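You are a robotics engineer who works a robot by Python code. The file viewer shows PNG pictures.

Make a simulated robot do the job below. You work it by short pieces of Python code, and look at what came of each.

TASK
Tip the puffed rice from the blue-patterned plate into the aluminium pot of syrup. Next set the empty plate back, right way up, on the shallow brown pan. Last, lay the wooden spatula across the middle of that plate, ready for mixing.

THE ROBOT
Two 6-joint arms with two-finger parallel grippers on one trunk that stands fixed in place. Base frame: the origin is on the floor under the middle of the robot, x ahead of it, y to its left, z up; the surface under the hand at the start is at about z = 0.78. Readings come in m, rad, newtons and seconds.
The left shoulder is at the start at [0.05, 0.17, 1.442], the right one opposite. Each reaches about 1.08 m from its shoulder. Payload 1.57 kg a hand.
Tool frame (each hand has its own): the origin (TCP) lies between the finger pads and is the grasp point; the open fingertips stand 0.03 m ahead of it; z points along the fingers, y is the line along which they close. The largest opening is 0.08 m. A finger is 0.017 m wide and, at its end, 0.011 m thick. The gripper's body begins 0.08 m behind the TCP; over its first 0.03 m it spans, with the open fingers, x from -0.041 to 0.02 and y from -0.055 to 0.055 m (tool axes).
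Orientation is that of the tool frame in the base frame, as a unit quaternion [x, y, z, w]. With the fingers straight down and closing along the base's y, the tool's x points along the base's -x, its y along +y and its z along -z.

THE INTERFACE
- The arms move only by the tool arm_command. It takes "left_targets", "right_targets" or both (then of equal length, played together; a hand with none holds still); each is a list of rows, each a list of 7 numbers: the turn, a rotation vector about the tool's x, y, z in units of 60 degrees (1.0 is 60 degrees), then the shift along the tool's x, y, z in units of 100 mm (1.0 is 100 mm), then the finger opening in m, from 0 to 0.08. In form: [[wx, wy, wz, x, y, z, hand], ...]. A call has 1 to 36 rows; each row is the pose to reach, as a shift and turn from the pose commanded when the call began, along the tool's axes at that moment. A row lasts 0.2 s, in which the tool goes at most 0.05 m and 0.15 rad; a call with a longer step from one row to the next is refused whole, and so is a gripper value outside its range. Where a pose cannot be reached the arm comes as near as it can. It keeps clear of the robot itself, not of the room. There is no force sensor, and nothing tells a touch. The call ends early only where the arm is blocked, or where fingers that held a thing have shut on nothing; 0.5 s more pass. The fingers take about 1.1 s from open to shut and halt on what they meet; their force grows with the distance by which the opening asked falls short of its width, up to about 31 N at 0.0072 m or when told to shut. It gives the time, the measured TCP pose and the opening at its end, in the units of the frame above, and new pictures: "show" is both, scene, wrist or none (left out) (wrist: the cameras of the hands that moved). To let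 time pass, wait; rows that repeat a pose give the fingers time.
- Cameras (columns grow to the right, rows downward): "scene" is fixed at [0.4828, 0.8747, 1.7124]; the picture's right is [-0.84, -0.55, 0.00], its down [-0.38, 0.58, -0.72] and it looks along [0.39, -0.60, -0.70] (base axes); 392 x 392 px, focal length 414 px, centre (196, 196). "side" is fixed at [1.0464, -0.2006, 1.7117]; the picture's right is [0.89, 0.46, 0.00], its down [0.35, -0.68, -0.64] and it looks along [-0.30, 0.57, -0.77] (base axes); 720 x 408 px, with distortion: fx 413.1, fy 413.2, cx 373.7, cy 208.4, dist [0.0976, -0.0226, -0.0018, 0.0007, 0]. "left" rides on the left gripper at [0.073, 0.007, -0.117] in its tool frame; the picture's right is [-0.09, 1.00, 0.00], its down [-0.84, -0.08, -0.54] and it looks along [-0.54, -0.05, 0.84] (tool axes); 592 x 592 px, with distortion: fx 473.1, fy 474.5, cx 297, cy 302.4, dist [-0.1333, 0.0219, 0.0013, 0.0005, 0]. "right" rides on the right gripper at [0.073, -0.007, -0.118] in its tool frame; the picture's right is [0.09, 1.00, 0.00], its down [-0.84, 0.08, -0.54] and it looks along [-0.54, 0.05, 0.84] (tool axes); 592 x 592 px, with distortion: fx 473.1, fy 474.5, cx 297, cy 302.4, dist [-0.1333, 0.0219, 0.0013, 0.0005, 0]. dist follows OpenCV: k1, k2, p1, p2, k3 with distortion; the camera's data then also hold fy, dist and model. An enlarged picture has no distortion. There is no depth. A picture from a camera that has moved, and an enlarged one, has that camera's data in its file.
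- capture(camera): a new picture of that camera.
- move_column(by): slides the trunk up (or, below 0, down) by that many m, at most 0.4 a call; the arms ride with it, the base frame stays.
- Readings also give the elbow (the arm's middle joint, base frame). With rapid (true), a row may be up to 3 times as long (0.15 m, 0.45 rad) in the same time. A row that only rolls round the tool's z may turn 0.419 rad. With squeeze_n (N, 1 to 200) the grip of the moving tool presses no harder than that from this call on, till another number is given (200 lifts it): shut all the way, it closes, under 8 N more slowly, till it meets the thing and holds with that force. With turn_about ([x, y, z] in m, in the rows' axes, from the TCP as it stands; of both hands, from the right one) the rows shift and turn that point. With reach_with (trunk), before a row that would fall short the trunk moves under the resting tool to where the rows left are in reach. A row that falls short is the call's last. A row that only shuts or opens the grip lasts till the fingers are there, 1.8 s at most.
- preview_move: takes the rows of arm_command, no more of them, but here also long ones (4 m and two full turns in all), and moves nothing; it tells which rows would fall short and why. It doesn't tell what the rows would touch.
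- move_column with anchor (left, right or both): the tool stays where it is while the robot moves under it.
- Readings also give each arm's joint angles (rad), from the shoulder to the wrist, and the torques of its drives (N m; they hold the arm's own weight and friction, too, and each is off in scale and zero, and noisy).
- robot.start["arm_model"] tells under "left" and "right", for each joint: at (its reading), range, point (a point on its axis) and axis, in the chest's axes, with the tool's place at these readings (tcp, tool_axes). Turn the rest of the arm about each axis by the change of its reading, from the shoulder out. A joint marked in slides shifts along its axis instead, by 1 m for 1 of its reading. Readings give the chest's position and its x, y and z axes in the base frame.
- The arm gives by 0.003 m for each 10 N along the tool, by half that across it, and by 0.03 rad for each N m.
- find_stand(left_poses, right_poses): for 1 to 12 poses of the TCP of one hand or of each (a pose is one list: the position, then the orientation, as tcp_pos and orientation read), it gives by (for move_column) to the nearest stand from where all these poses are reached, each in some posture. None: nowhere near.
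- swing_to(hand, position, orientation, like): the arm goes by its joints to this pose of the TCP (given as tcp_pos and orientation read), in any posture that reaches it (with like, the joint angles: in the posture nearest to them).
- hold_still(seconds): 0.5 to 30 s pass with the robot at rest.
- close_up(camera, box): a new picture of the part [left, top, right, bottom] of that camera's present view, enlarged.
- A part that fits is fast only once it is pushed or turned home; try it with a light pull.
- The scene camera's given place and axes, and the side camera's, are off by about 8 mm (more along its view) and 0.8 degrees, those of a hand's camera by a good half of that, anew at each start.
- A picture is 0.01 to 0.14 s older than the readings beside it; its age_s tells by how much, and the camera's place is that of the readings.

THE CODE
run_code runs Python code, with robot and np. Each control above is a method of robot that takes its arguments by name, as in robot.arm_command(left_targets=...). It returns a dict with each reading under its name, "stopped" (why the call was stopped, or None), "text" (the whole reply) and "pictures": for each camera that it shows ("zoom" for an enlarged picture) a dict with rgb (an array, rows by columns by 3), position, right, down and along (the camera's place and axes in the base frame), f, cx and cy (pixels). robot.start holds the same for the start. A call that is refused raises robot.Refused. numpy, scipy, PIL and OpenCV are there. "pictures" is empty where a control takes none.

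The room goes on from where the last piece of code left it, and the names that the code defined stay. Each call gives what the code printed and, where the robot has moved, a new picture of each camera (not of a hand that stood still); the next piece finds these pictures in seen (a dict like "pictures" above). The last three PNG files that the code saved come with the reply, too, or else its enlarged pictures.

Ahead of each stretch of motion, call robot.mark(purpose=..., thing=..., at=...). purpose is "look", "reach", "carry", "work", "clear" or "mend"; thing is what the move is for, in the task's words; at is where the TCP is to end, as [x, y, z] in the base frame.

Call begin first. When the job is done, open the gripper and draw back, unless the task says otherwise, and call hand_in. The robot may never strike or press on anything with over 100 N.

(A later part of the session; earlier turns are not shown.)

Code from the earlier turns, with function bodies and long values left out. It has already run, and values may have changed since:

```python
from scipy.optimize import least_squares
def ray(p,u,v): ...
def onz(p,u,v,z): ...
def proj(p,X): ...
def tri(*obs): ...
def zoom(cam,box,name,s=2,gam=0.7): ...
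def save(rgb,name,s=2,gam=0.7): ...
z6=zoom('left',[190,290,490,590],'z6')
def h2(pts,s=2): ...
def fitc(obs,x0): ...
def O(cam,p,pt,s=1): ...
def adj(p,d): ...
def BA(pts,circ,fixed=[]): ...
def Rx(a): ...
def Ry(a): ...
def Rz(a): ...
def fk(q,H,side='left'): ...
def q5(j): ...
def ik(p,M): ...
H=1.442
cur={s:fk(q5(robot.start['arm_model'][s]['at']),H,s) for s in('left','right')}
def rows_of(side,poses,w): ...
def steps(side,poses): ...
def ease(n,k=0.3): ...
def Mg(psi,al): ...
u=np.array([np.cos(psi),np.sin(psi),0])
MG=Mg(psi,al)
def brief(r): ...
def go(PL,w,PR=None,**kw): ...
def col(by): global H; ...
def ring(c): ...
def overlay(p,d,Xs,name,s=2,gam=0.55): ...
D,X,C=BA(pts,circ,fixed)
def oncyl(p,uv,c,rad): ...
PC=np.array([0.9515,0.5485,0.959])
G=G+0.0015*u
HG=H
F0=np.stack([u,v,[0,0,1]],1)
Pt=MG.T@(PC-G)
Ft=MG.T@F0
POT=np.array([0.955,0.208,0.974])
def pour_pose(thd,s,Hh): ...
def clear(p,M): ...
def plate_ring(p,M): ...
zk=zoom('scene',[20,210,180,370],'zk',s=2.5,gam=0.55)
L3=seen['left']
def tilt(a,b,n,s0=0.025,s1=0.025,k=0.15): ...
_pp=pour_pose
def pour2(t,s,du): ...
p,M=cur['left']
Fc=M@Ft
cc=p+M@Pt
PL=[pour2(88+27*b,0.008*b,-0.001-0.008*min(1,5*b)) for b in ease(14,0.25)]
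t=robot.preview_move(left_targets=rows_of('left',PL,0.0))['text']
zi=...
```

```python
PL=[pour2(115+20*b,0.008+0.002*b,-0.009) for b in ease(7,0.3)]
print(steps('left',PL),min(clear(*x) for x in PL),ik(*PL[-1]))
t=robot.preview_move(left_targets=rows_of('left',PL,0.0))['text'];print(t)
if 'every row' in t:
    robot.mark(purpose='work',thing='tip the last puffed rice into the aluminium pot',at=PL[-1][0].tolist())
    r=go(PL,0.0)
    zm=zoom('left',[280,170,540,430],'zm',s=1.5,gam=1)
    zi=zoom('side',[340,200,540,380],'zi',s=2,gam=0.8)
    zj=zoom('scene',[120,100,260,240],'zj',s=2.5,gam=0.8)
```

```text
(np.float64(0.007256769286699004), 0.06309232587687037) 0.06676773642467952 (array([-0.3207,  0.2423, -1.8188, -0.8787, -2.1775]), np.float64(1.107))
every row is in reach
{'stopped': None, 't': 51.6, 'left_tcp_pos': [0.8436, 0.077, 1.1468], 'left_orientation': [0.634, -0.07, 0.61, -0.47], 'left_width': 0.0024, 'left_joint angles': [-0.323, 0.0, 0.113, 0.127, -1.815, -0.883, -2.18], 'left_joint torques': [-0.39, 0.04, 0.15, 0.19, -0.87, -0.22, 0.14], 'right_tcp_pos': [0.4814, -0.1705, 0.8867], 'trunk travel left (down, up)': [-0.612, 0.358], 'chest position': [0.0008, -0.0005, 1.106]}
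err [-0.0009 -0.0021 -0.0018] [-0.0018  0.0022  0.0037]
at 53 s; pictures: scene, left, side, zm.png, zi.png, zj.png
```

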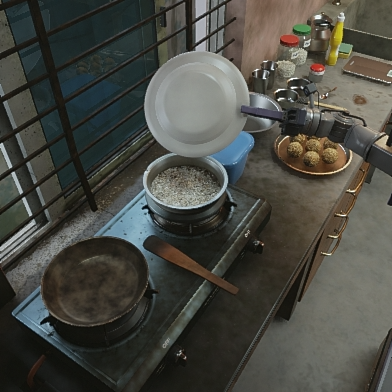

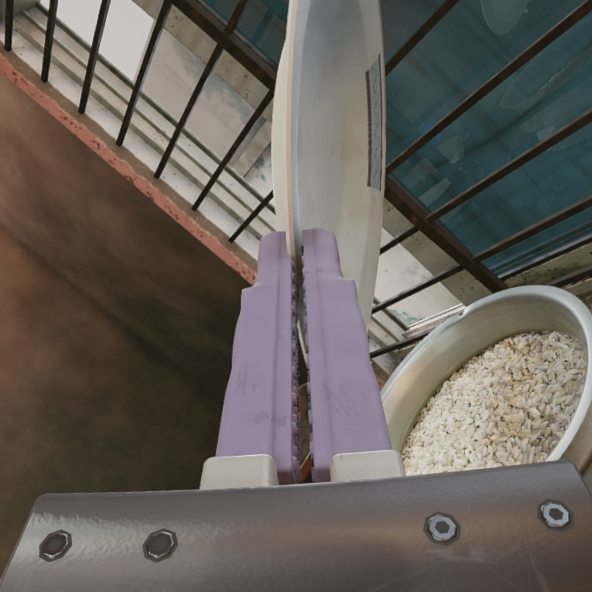

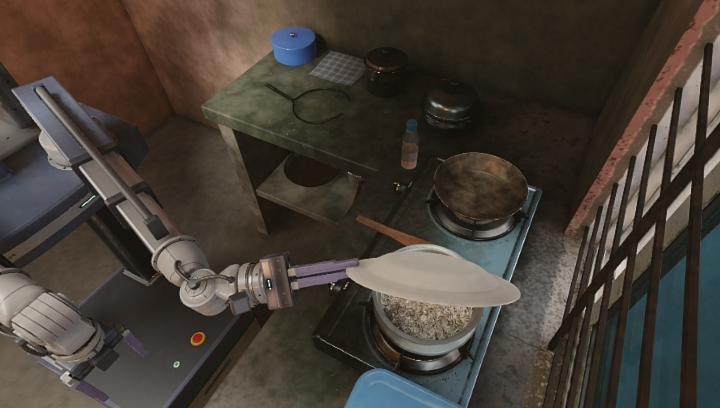

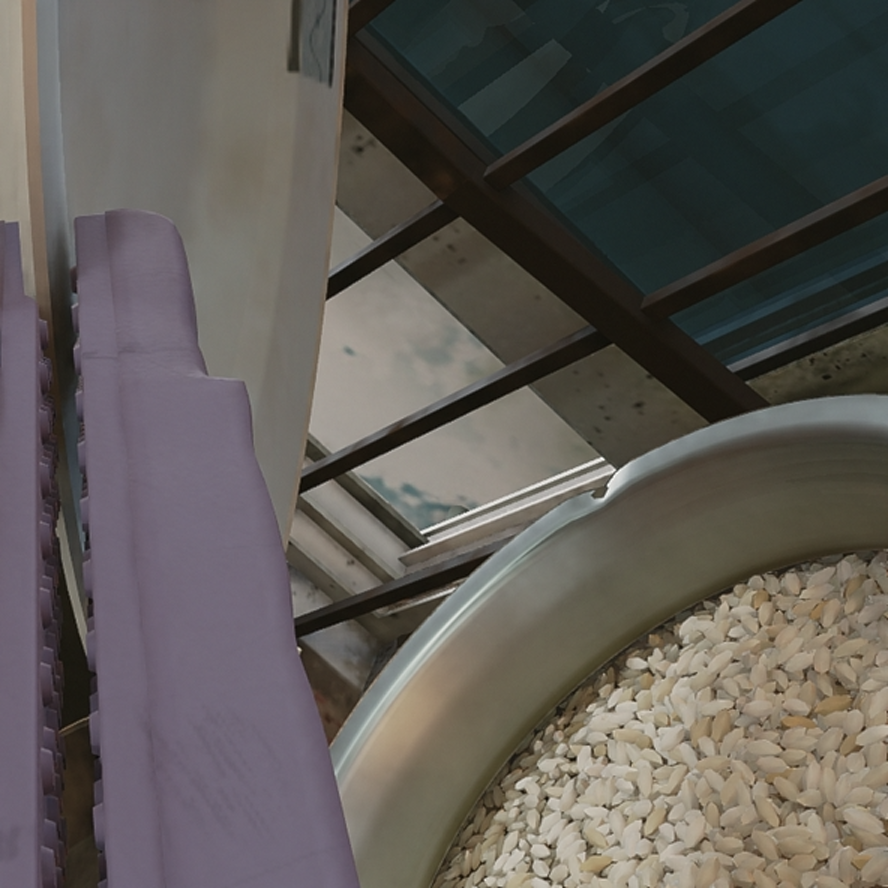

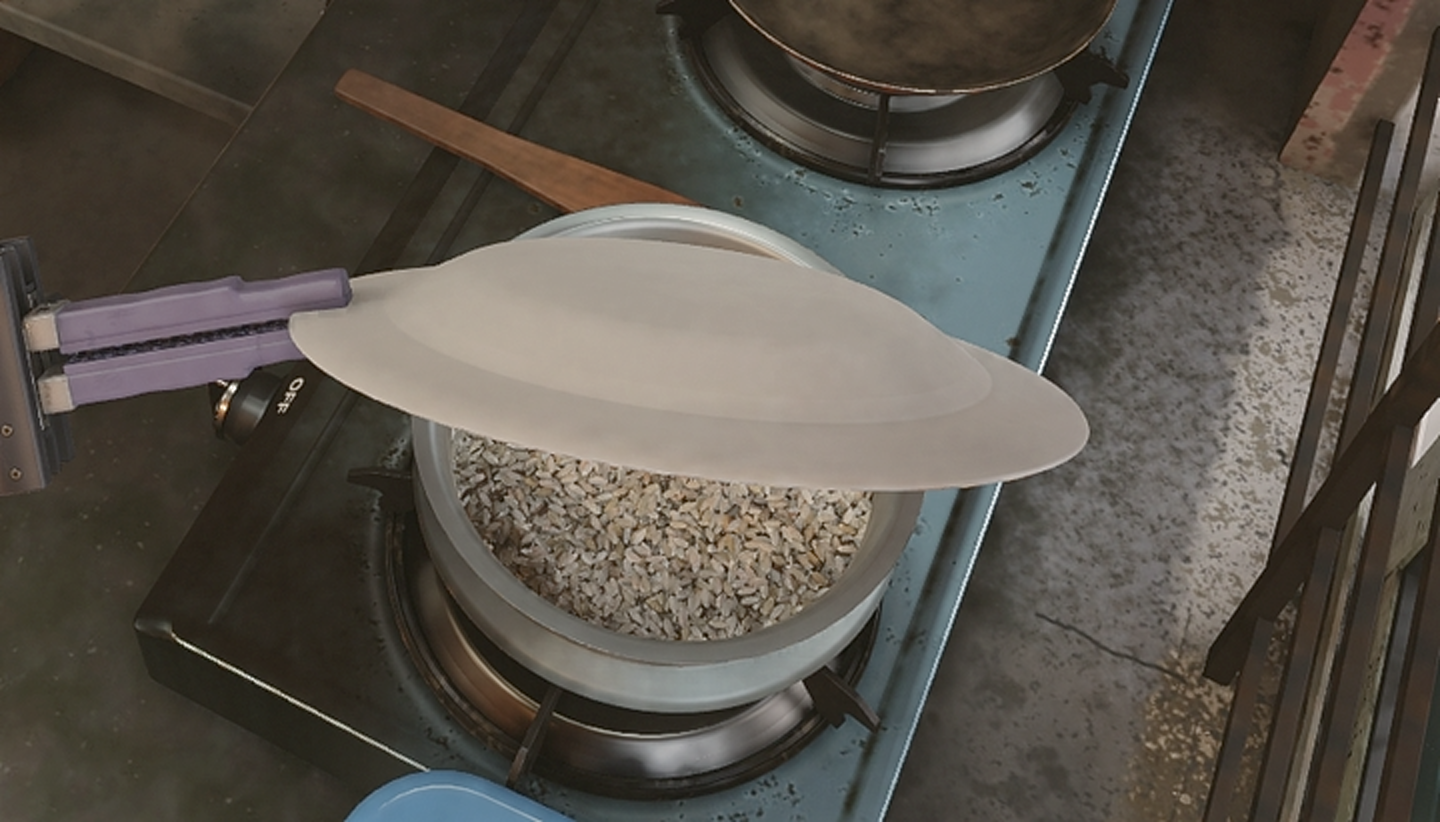

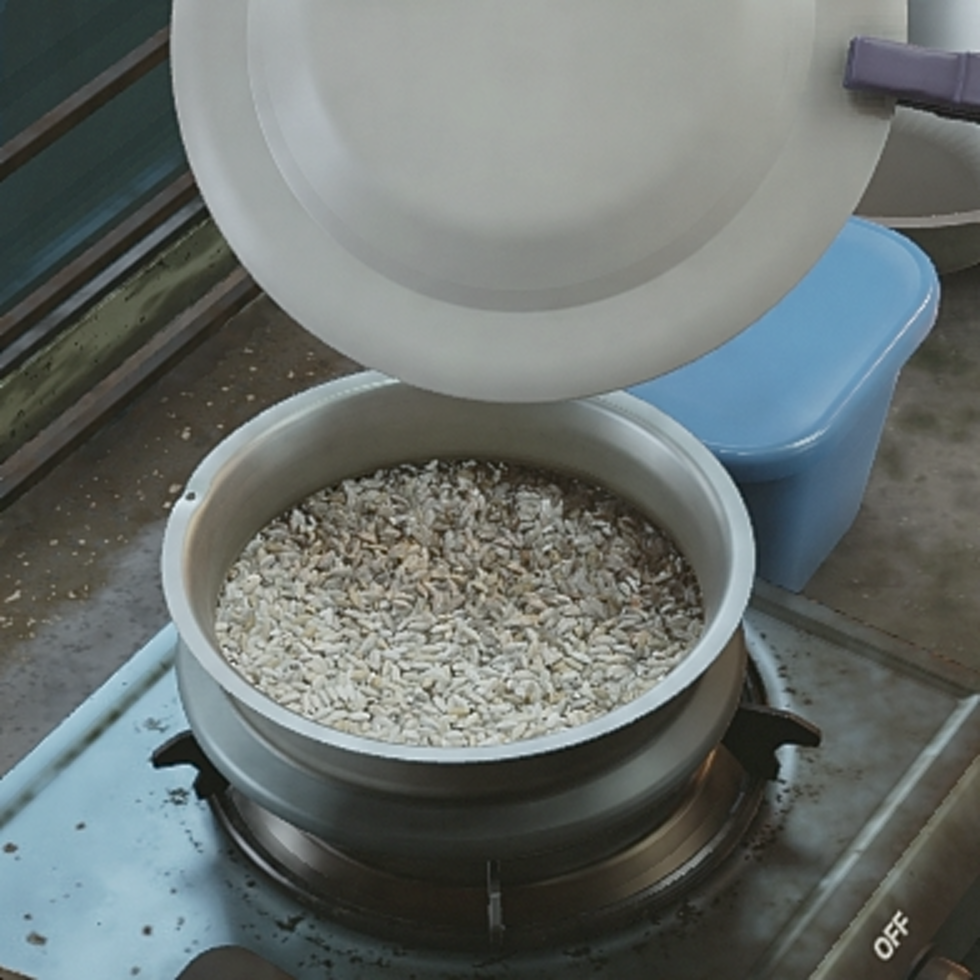

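```python
zo=zoom('side',[410,130,550,270],'zo',s=2,gam=0.55)
pan_sc=(adj(zk,D['scene']),h2([(126,480),(150,370),(250,252),(400,175),(510,158),(640,180),(740,255),(790,390),(760,520),(660,628),(540,692),(410,714),(280,697),(170,615)],2.5))
def fitz(obs,z):
    Q=np.array([onz(p,a,b,z)[:2] for p,q in obs for a,b in q]);s=least_squares(lambda x:np.linalg.norm(Q-x[:2],axis=1)-x[2],[.95,.55,.11]);return s.x,np.abs(s.fun).max()
for z in (.948,.951,.954): print(z,fitz([pan_sc],z))
c=fitz([pan_sc],.951)[0]
overlay(zo,D['side'],[ring([*c[:2],.951,c[2]])[::3]],'zo',2,0.55)
zp=zoom('side',[345,200,445,260],'zp',s=2,gam=0.55)
zq=zoom('scene',[135,210,255,330],'zq',s=3,gam=0.6)
```

```text
0.948 (array([0.9563, 0.5512, 0.1151]), np.float64(0.0017728264685409334))
0.951 (array([0.9544, 0.5524, 0.1147]), np.float64(0.0017657830763351257))
0.954 (array([0.9526, 0.5536, 0.1142]), np.float64(0.00175873967933797))
at 53 s; pictures: zo.png, zp.png, zq.png
```

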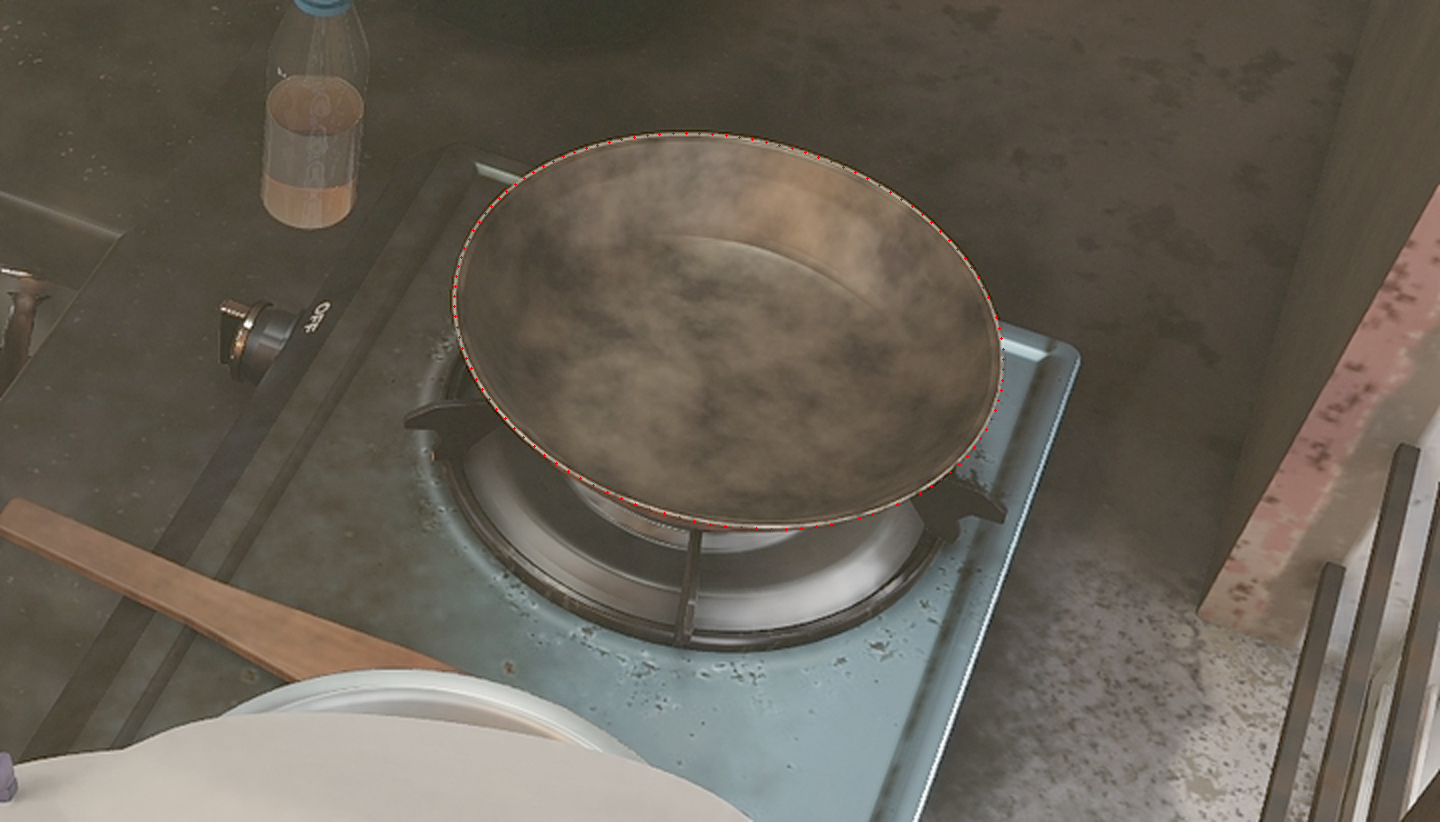

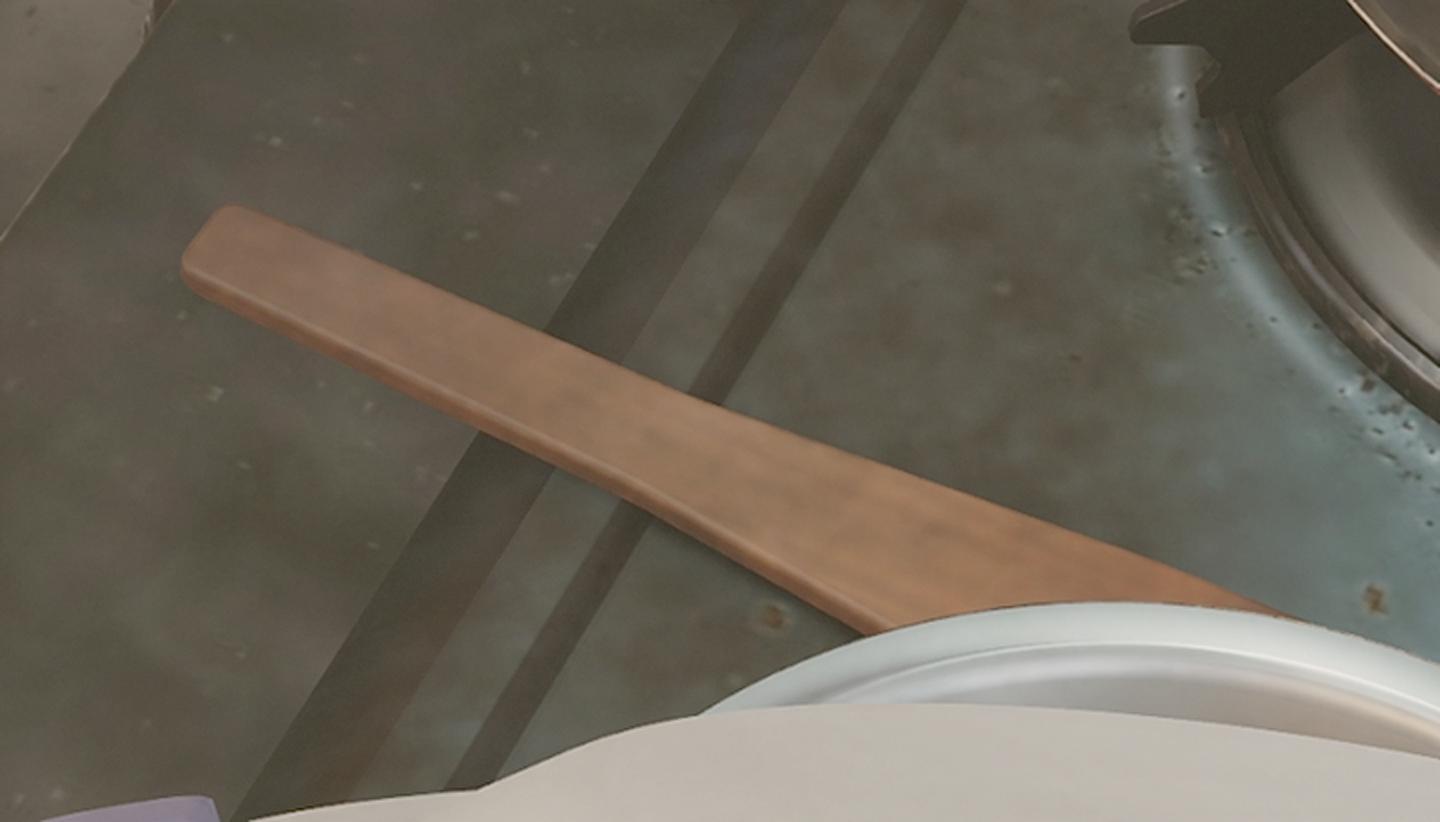

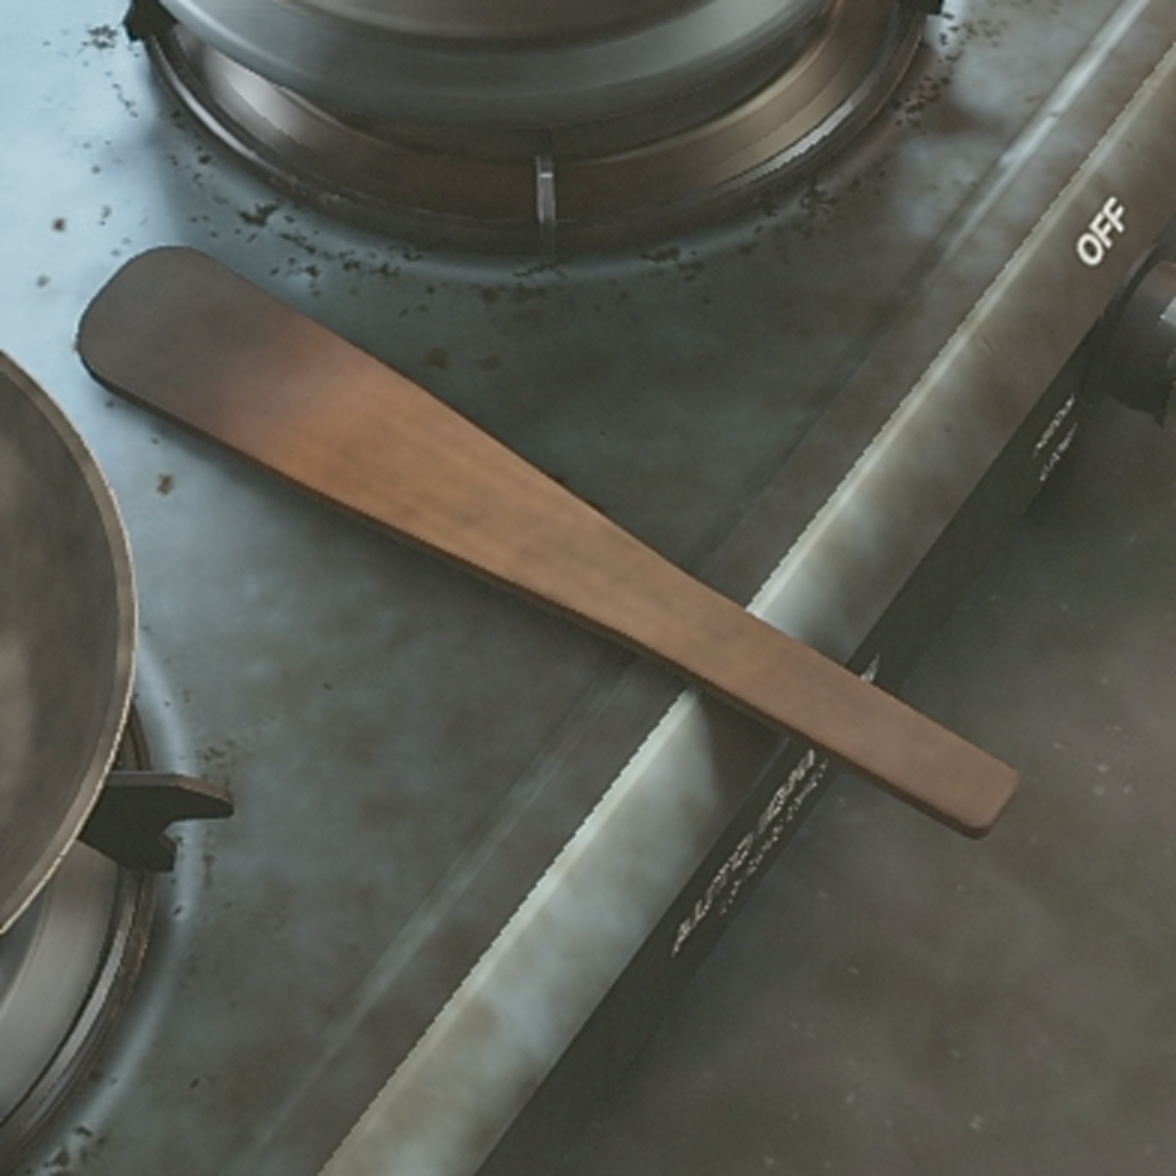

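```python
PAN=np.array([0.9543,0.5520,0.951])
PC2=PAN-0.0055*u;PC2[2]=PC[2]
G2=G+(PC2-PC)
n=30;et=np.concatenate([ease(24,0.25),np.ones(6)]);ex=np.concatenate([np.zeros(16),ease(14,0.5)])
pA=_pp(0,0.02,H)[0];dlt=G2-pA;dlt[2]=0
PL=[]
for a,b in zip(et,ex):
    p,M=pour2(135*(1-a),0.01+0.01*a,-0.009*(1-min(1,3*a)));PL.append((p+b*dlt,M))
print(steps('left',PL),min(clear(*x) for x in PL),PL[-1][0])
Q=np.array([ik(*x)[0] for x in PL]);print(np.abs(np.diff(Q,axis=0)).max(0))
t=robot.preview_move(left_targets=rows_of('left',PL,0.0))['text'];print(t)
if 'every row' in t and min(clear(*x) for x in PL)>0.015:
    robot.mark(purpose='carry',thing='empty plate onto the shallow brown pan',at=G2.tolist())
    r=go(PL,0.0)
    if not r['stopped']:
        r=col(HG+0.012-H)
    zf4=zoom('left',[170,110,430,370],'zf4',s=1.5,gam=0.55)
    zi=zoom('side',[410,130,550,270],'zi',s=2,gam=0.7)
    zj=zoom('scene',[15,200,175,360],'zj',s=2.5,gam=0.7)
    p,M=cur['left']
    overlay(zi,D['side'],[plate_ring(p,M),ring([*PAN,.1147])[::3]],'zi',2,0.8)
    overlay(zj,D['scene'],[plate_ring(p,M),ring([*PAN,.1147])[::3]],'zj',2.5,0.8)
```

```text
(np.float64(0.023448131259540515), 0.1198392161625983) 0.01956862099385108 [0.8186 0.5026 1.0482]
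[0.0481 0.0115 0.1807 0.0554 0.1339]
every row is in reach
{'stopped': None, 't': 59.2, 'left_tcp_pos': [0.8176, 0.5037, 1.0469], 'left_orientation': [0.457, 0.652, 0.497, 0.345], 'left_width': 0.0024, 'left_joint angles': [0.428, 0.0, 0.106, 0.119, 0.271, -0.281, -1.854], 'left_joint torques': [0.09, 0.01, -0.24, -0.03, 0.0, 1.1, 0.06], 'right_tcp_pos': [0.4814, -0.1699, 0.8869], 'trunk travel left (down, up)': [-0.612, 0.358], 'chest position': [0.0008, 0.0002, 1.106]}
err [-0.001   0.0011 -0.0013] [0.0039 0.0022 0.0024]
{'stopped': None, 't': 60.7, 'left_tcp_pos': [0.8165, 0.5034, 0.9726], 'left_orientation': [0.457, 0.652, 0.497, 0.345], 'left_width': 0.0024, 'left_joint angles': [0.429, 0.0, 0.106, 0.119, 0.271, -0.279, -1.855], 'left_joint torques': [0.13, 0.06, 0.36, 0.29, 0.02, 0.99, 0.05], 'right_tcp_pos': [0.4794, -0.1687, 0.8103], 'trunk travel left (down, up)': [-0.537, 0.433], 'chest position': [0.0006, 0.0003, 1.032]}
err [-0.0021  0.0008 -0.0009] H 1.0323095940195643
at 61 s; pictures: scene, right, left, side, zf4.png, zi.png, zj.png
```

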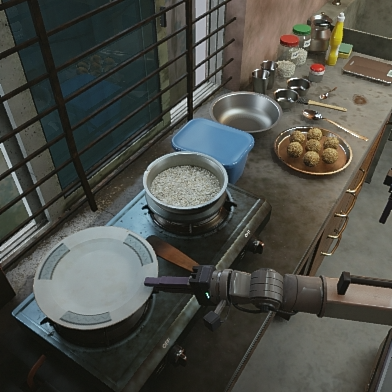

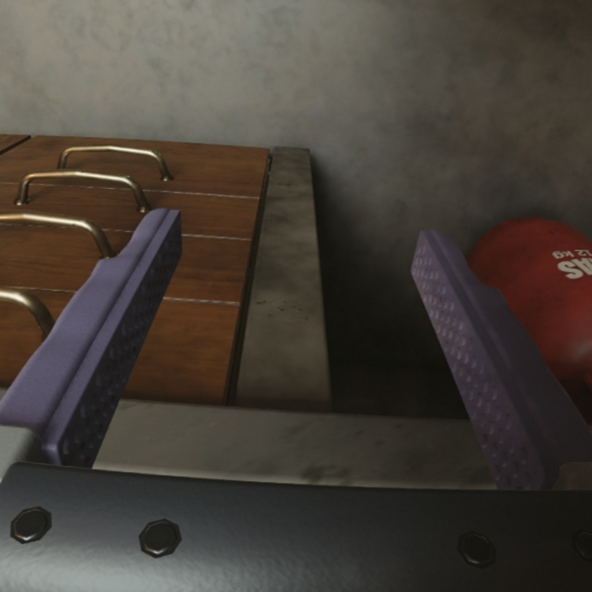

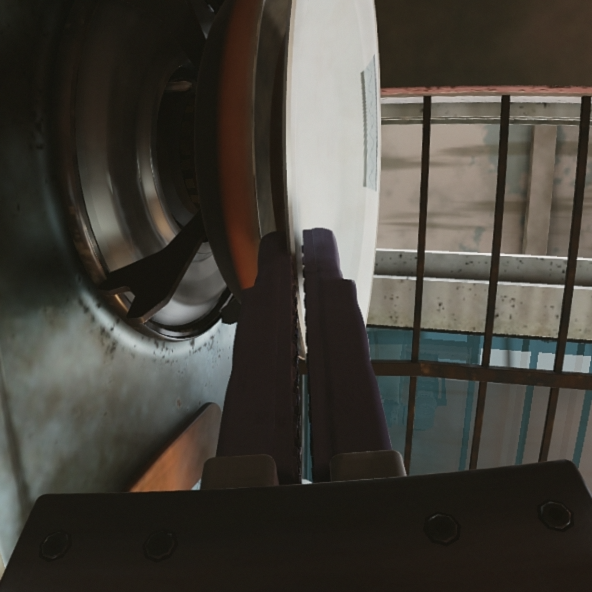

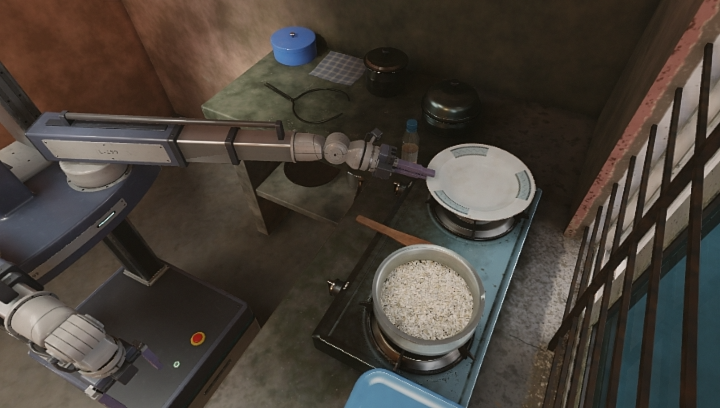

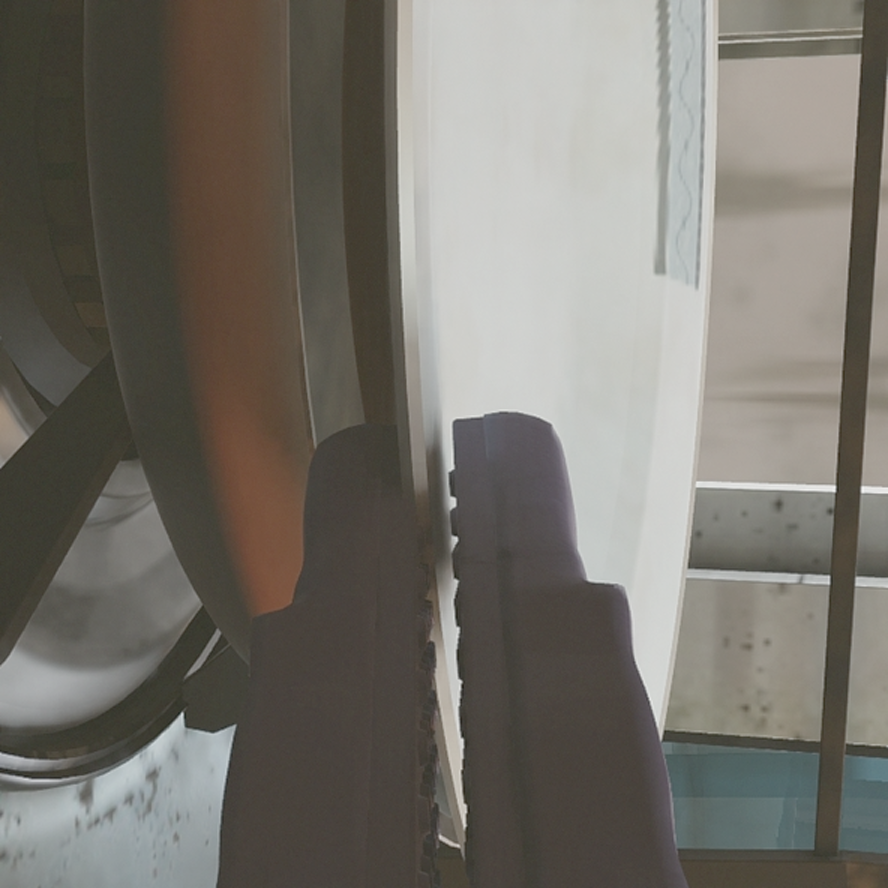

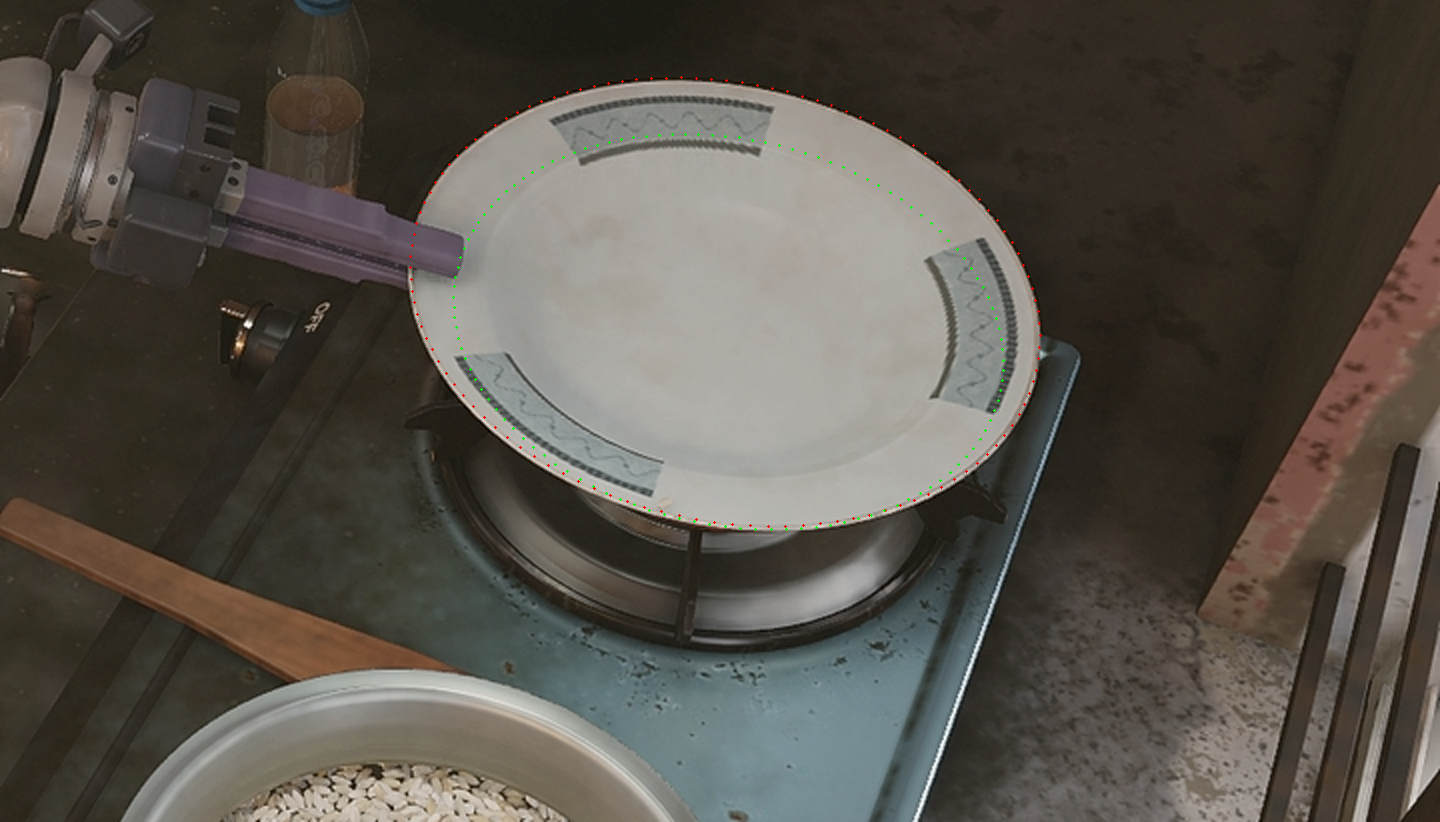

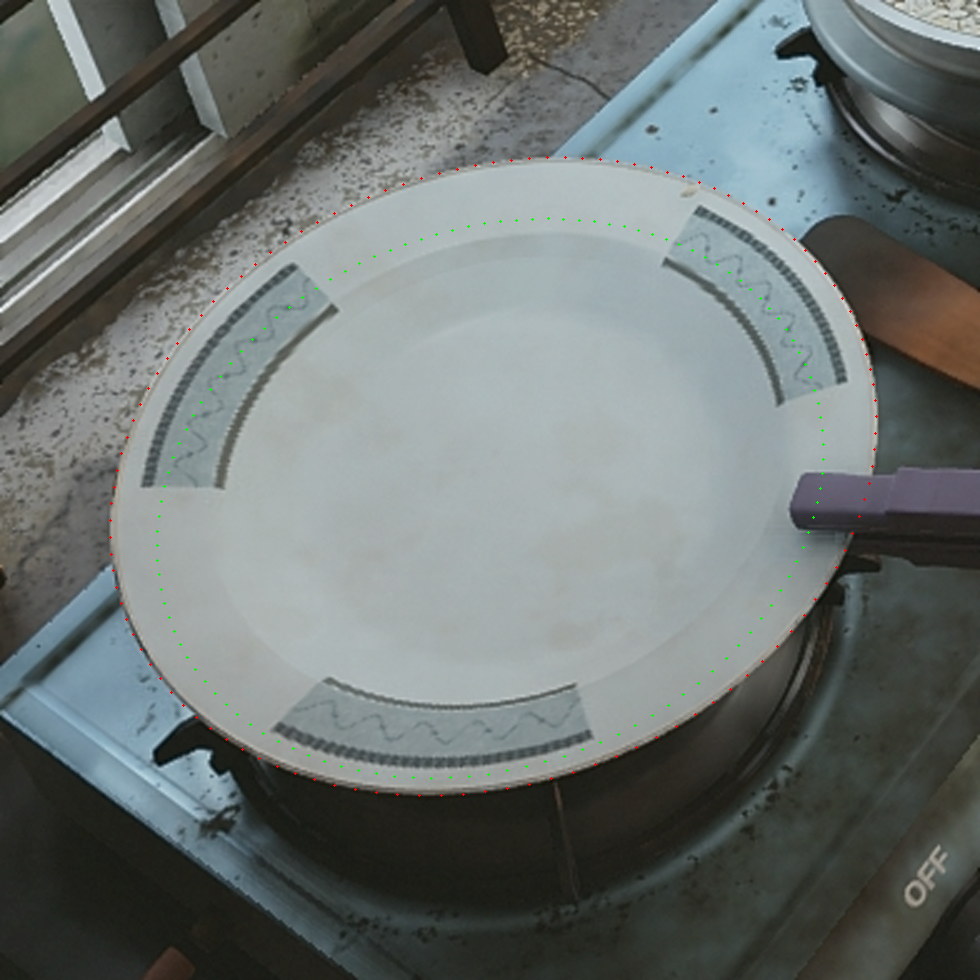

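```python
r=col(HG+0.0012-H)
zf5=zoom('left',[170,110,430,370],'zf5',s=1.5,gam=0.55)
p0=cur['left'][0].copy()
robot.mark(purpose='clear',thing='empty plate on the shallow brown pan',at=(p0-0.06*u).tolist())
e=np.concatenate([np.zeros(2),ease(6,0.5)])
r=go([(p0-0.06*u*t,MG) for t in e],[0.014,0.032,0.034,0.036,0.04,0.044,0.048,0.05])
zi=zoom('side',[410,130,550,270],'zi',s=2,gam=0.7)
za2=zoom('left',[130,0,500,370],'za2',s=1.5,gam=0.55)
```

```text
{'stopped': None, 't': 61.4, 'left_tcp_pos': [0.8175, 0.5028, 0.9612], 'left_orientation': [0.455, 0.652, 0.498, 0.347], 'left_width': 0.0024, 'left_joint angles': [0.428, 0.0, 0.106, 0.119, 0.269, -0.278, -1.852], 'left_joint torques': [-0.55, 0.01, -0.84, -0.39, -0.01, 0.62, -0.04], 'right_tcp_pos': [0.4813, -0.1714, 0.799], 'trunk travel left (down, up)': [-0.526, 0.444], 'chest position': [0.001, 0.0006, 1.0198]}
err [-0.0011  0.0002 -0.0015] H 1.0215095940195644
{'stopped': None, 't': 65.4, 'left_tcp_pos': [0.7613, 0.4822, 0.962], 'left_orientation': [0.455, 0.653, 0.496, 0.347], 'left_width': 0.0505, 'left_joint angles': [0.436, 0.0, 0.077, 0.089, 0.29, -0.283, -1.873], 'left_joint torques': [-0.3, -0.02, 0.19, 0.26, -0.01, 0.58, 0.04], 'right_tcp_pos': [0.4796, -0.17, 0.8007], 'trunk travel left (down, up)': [-0.526, 0.444], 'chest position': [0.001, 0.0001, 1.0209]}
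err [-0.0009  0.0001 -0.0007] [-0.0016 -0.0008  0.0032]
at 65 s; pictures: scene, right, left, side, zf5.png, zi.png, za2.png
```

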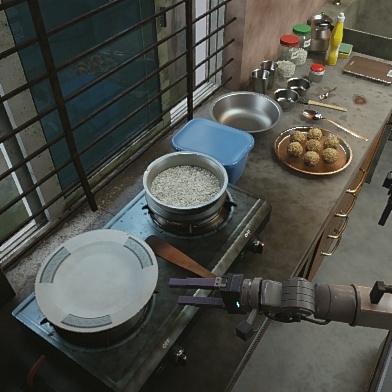

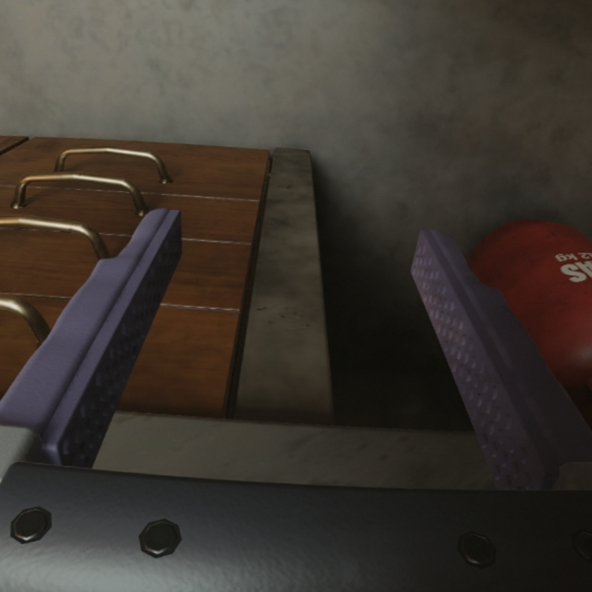

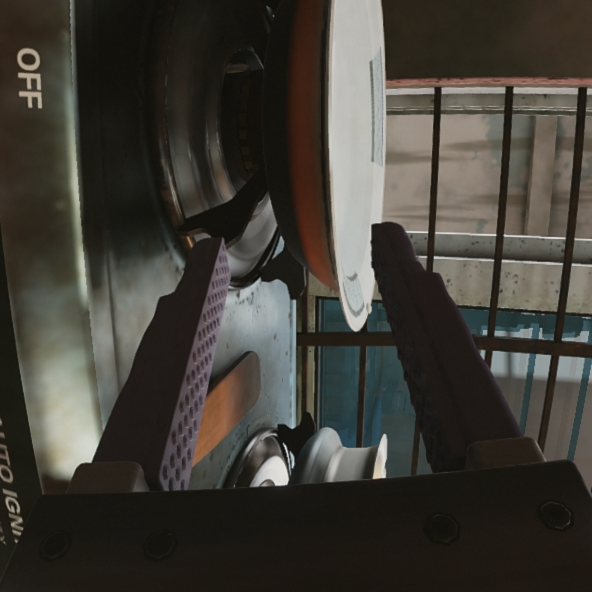

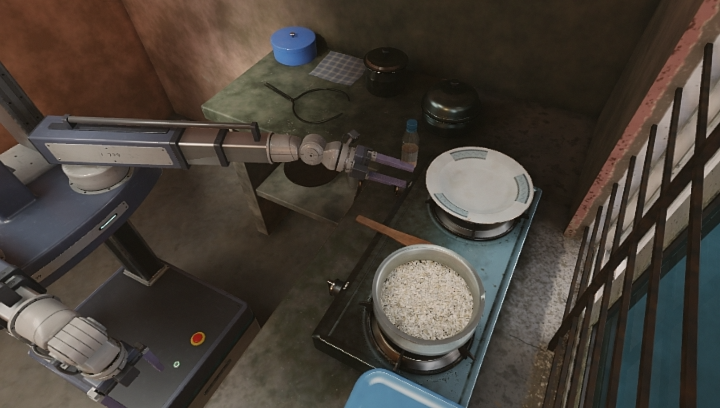

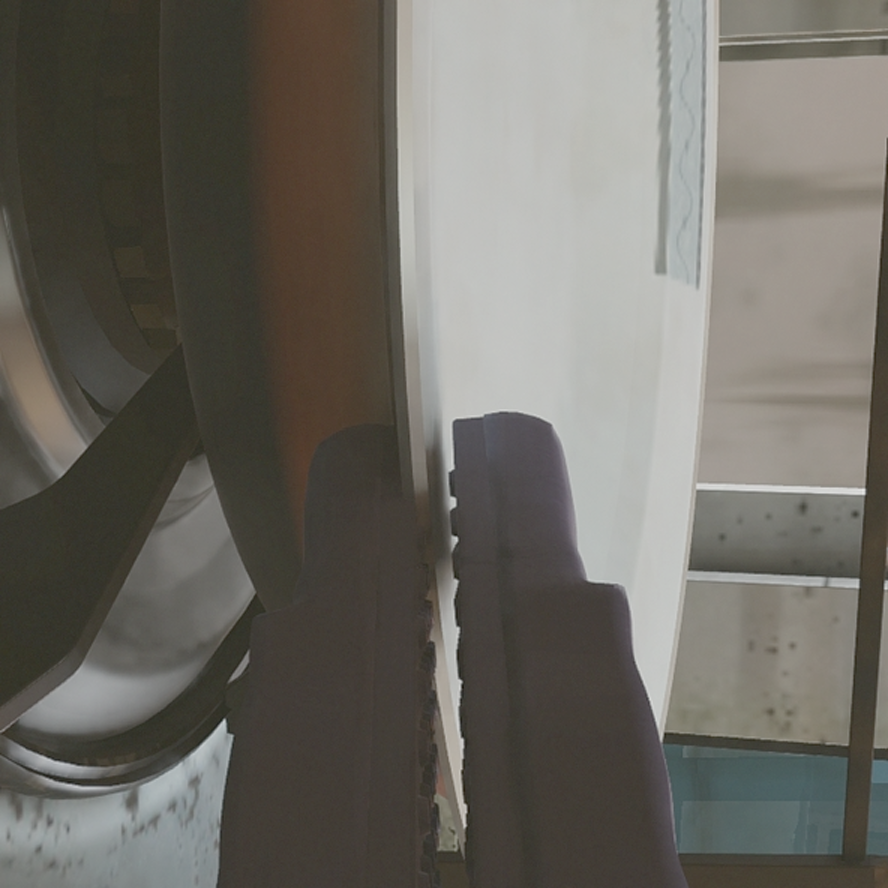

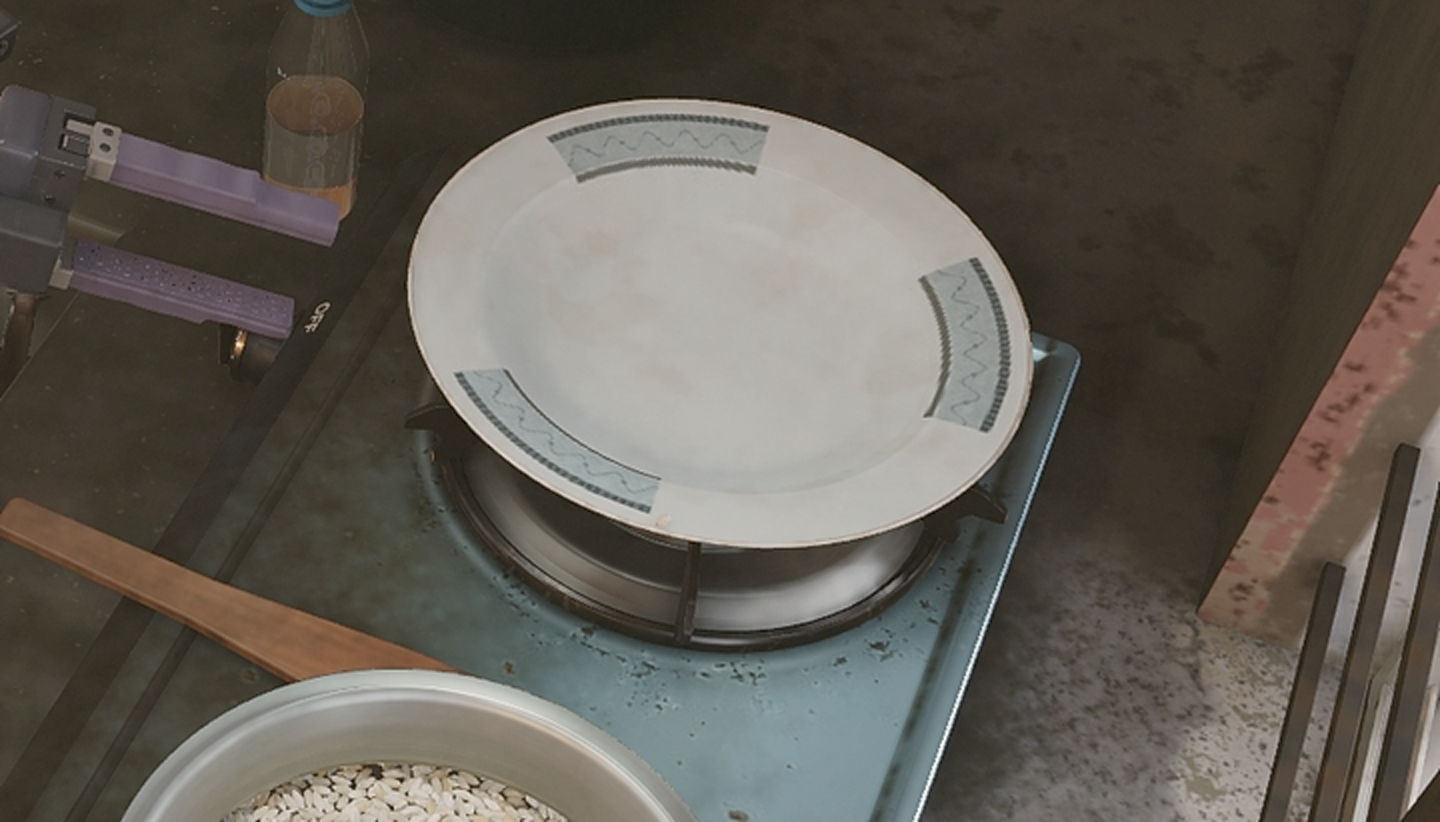

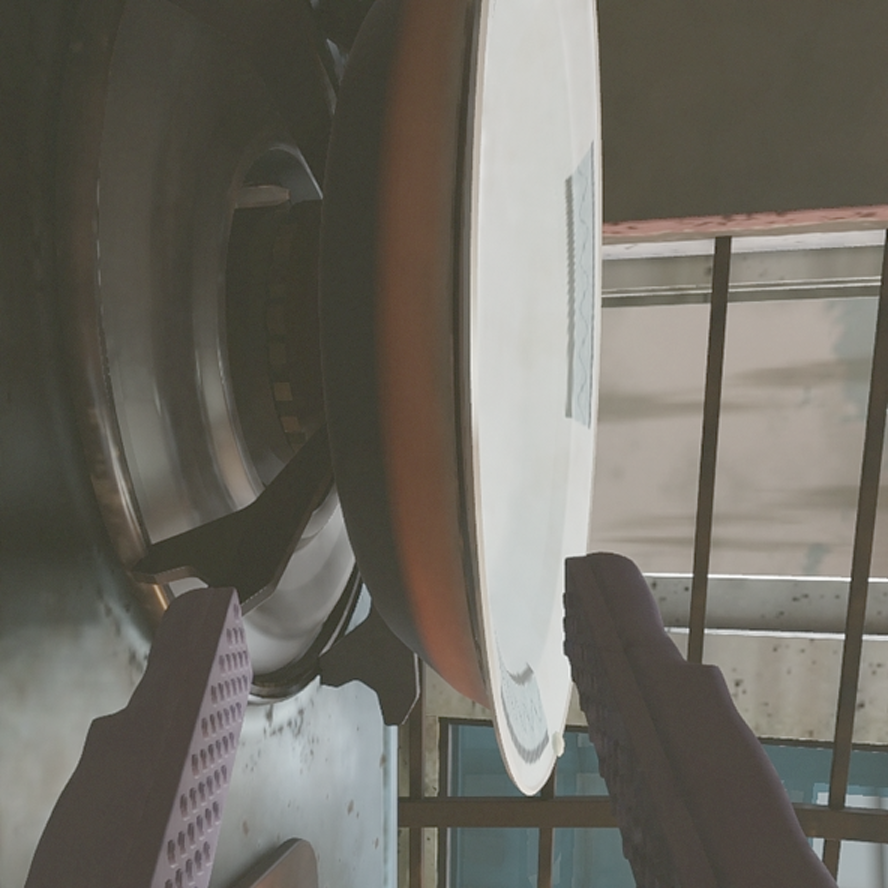

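```python
S=adj(zq,D['scene']);Sd=adj(zp,D['side']);Lf=adj(z6,D['left']);L3a=adj(L3,D['left'])
he=tri((S,*h2((1003,797),3)),(Sd,*h2((200,233),2)),(Lf,*h2((140,128),2)));print('handle end',he)
be=tri((S,*h2((108,284),3)),(Lf,*h2((232,657),2)),(L3a,180,217));print('blade end',be)
print('stove spot',tri((S,*h2((165,484),3)),(Sd,*h2((1376,600),2)),(Lf,*h2((313,558),2))))
for z in (he[0][2],):
    print([onz(S,*h2(q,3),z) for q in [(1010,767),(975,828),(800,643),(750,705),(220,262),(110,385)]])
    print([onz(Sd,*h2(q,2),z) for q in [(250,207),(195,272),(550,333),(490,416)]])
print('stove edge',onz(S,*h2((750,606),3),.865),onz(Sd,*h2((550,470),2),.865))
zj=zoom('scene',[20,210,180,370],'zj',s=2.5,gam=0.7)
overlay(zj,D['scene'],[ring([*PC2,.1295])[::3]],'zj',2.5,0.8)
overlay(zi,D['side'],[ring([*PC2,.1295])[::3]],'zi',2,0.8)
overlay(za2,D['left'],[ring([*PC2,.1295])[::3]],'za2',1.5,0.8)
```

```text
handle end (array([0.7009, 0.3726, 0.8743]), [np.float64(0.0009420990050831188), np.float64(0.000209658591839056), np.float64(0.0008906400434405877)])
blade end (array([0.9768, 0.361 , 0.869 ]), [np.float64(0.0010420276704102781), np.float64(0.0009573696813633723), np.float64(0.00024225926077182719)])
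stove spot (array([0.9266, 0.4018, 0.864 ]), [np.float64(0.0005004498172149953), np.float64(0.00026736734386729723), np.float64(0.0006734426422892795)])
[array([0.7043, 0.3638, 0.8743]), array([0.7031, 0.3826, 0.8743]), array([0.7637, 0.3613, 0.8743]), array([0.7646, 0.3828, 0.8743]), array([0.9528, 0.3433, 0.8743]), array([0.952 , 0.391 , 0.8743])]
[array([0.7061, 0.3823, 0.8743]), array([0.7044, 0.3639, 0.8743]), array([0.7699, 0.3813, 0.8743]), array([0.7688, 0.3591, 0.8743])]
stove edge [0.7826 0.3533 0.865 ] [0.7811 0.3593 0.865 ]
at 65 s; pictures: zj.png, zi.png, za2.png
```

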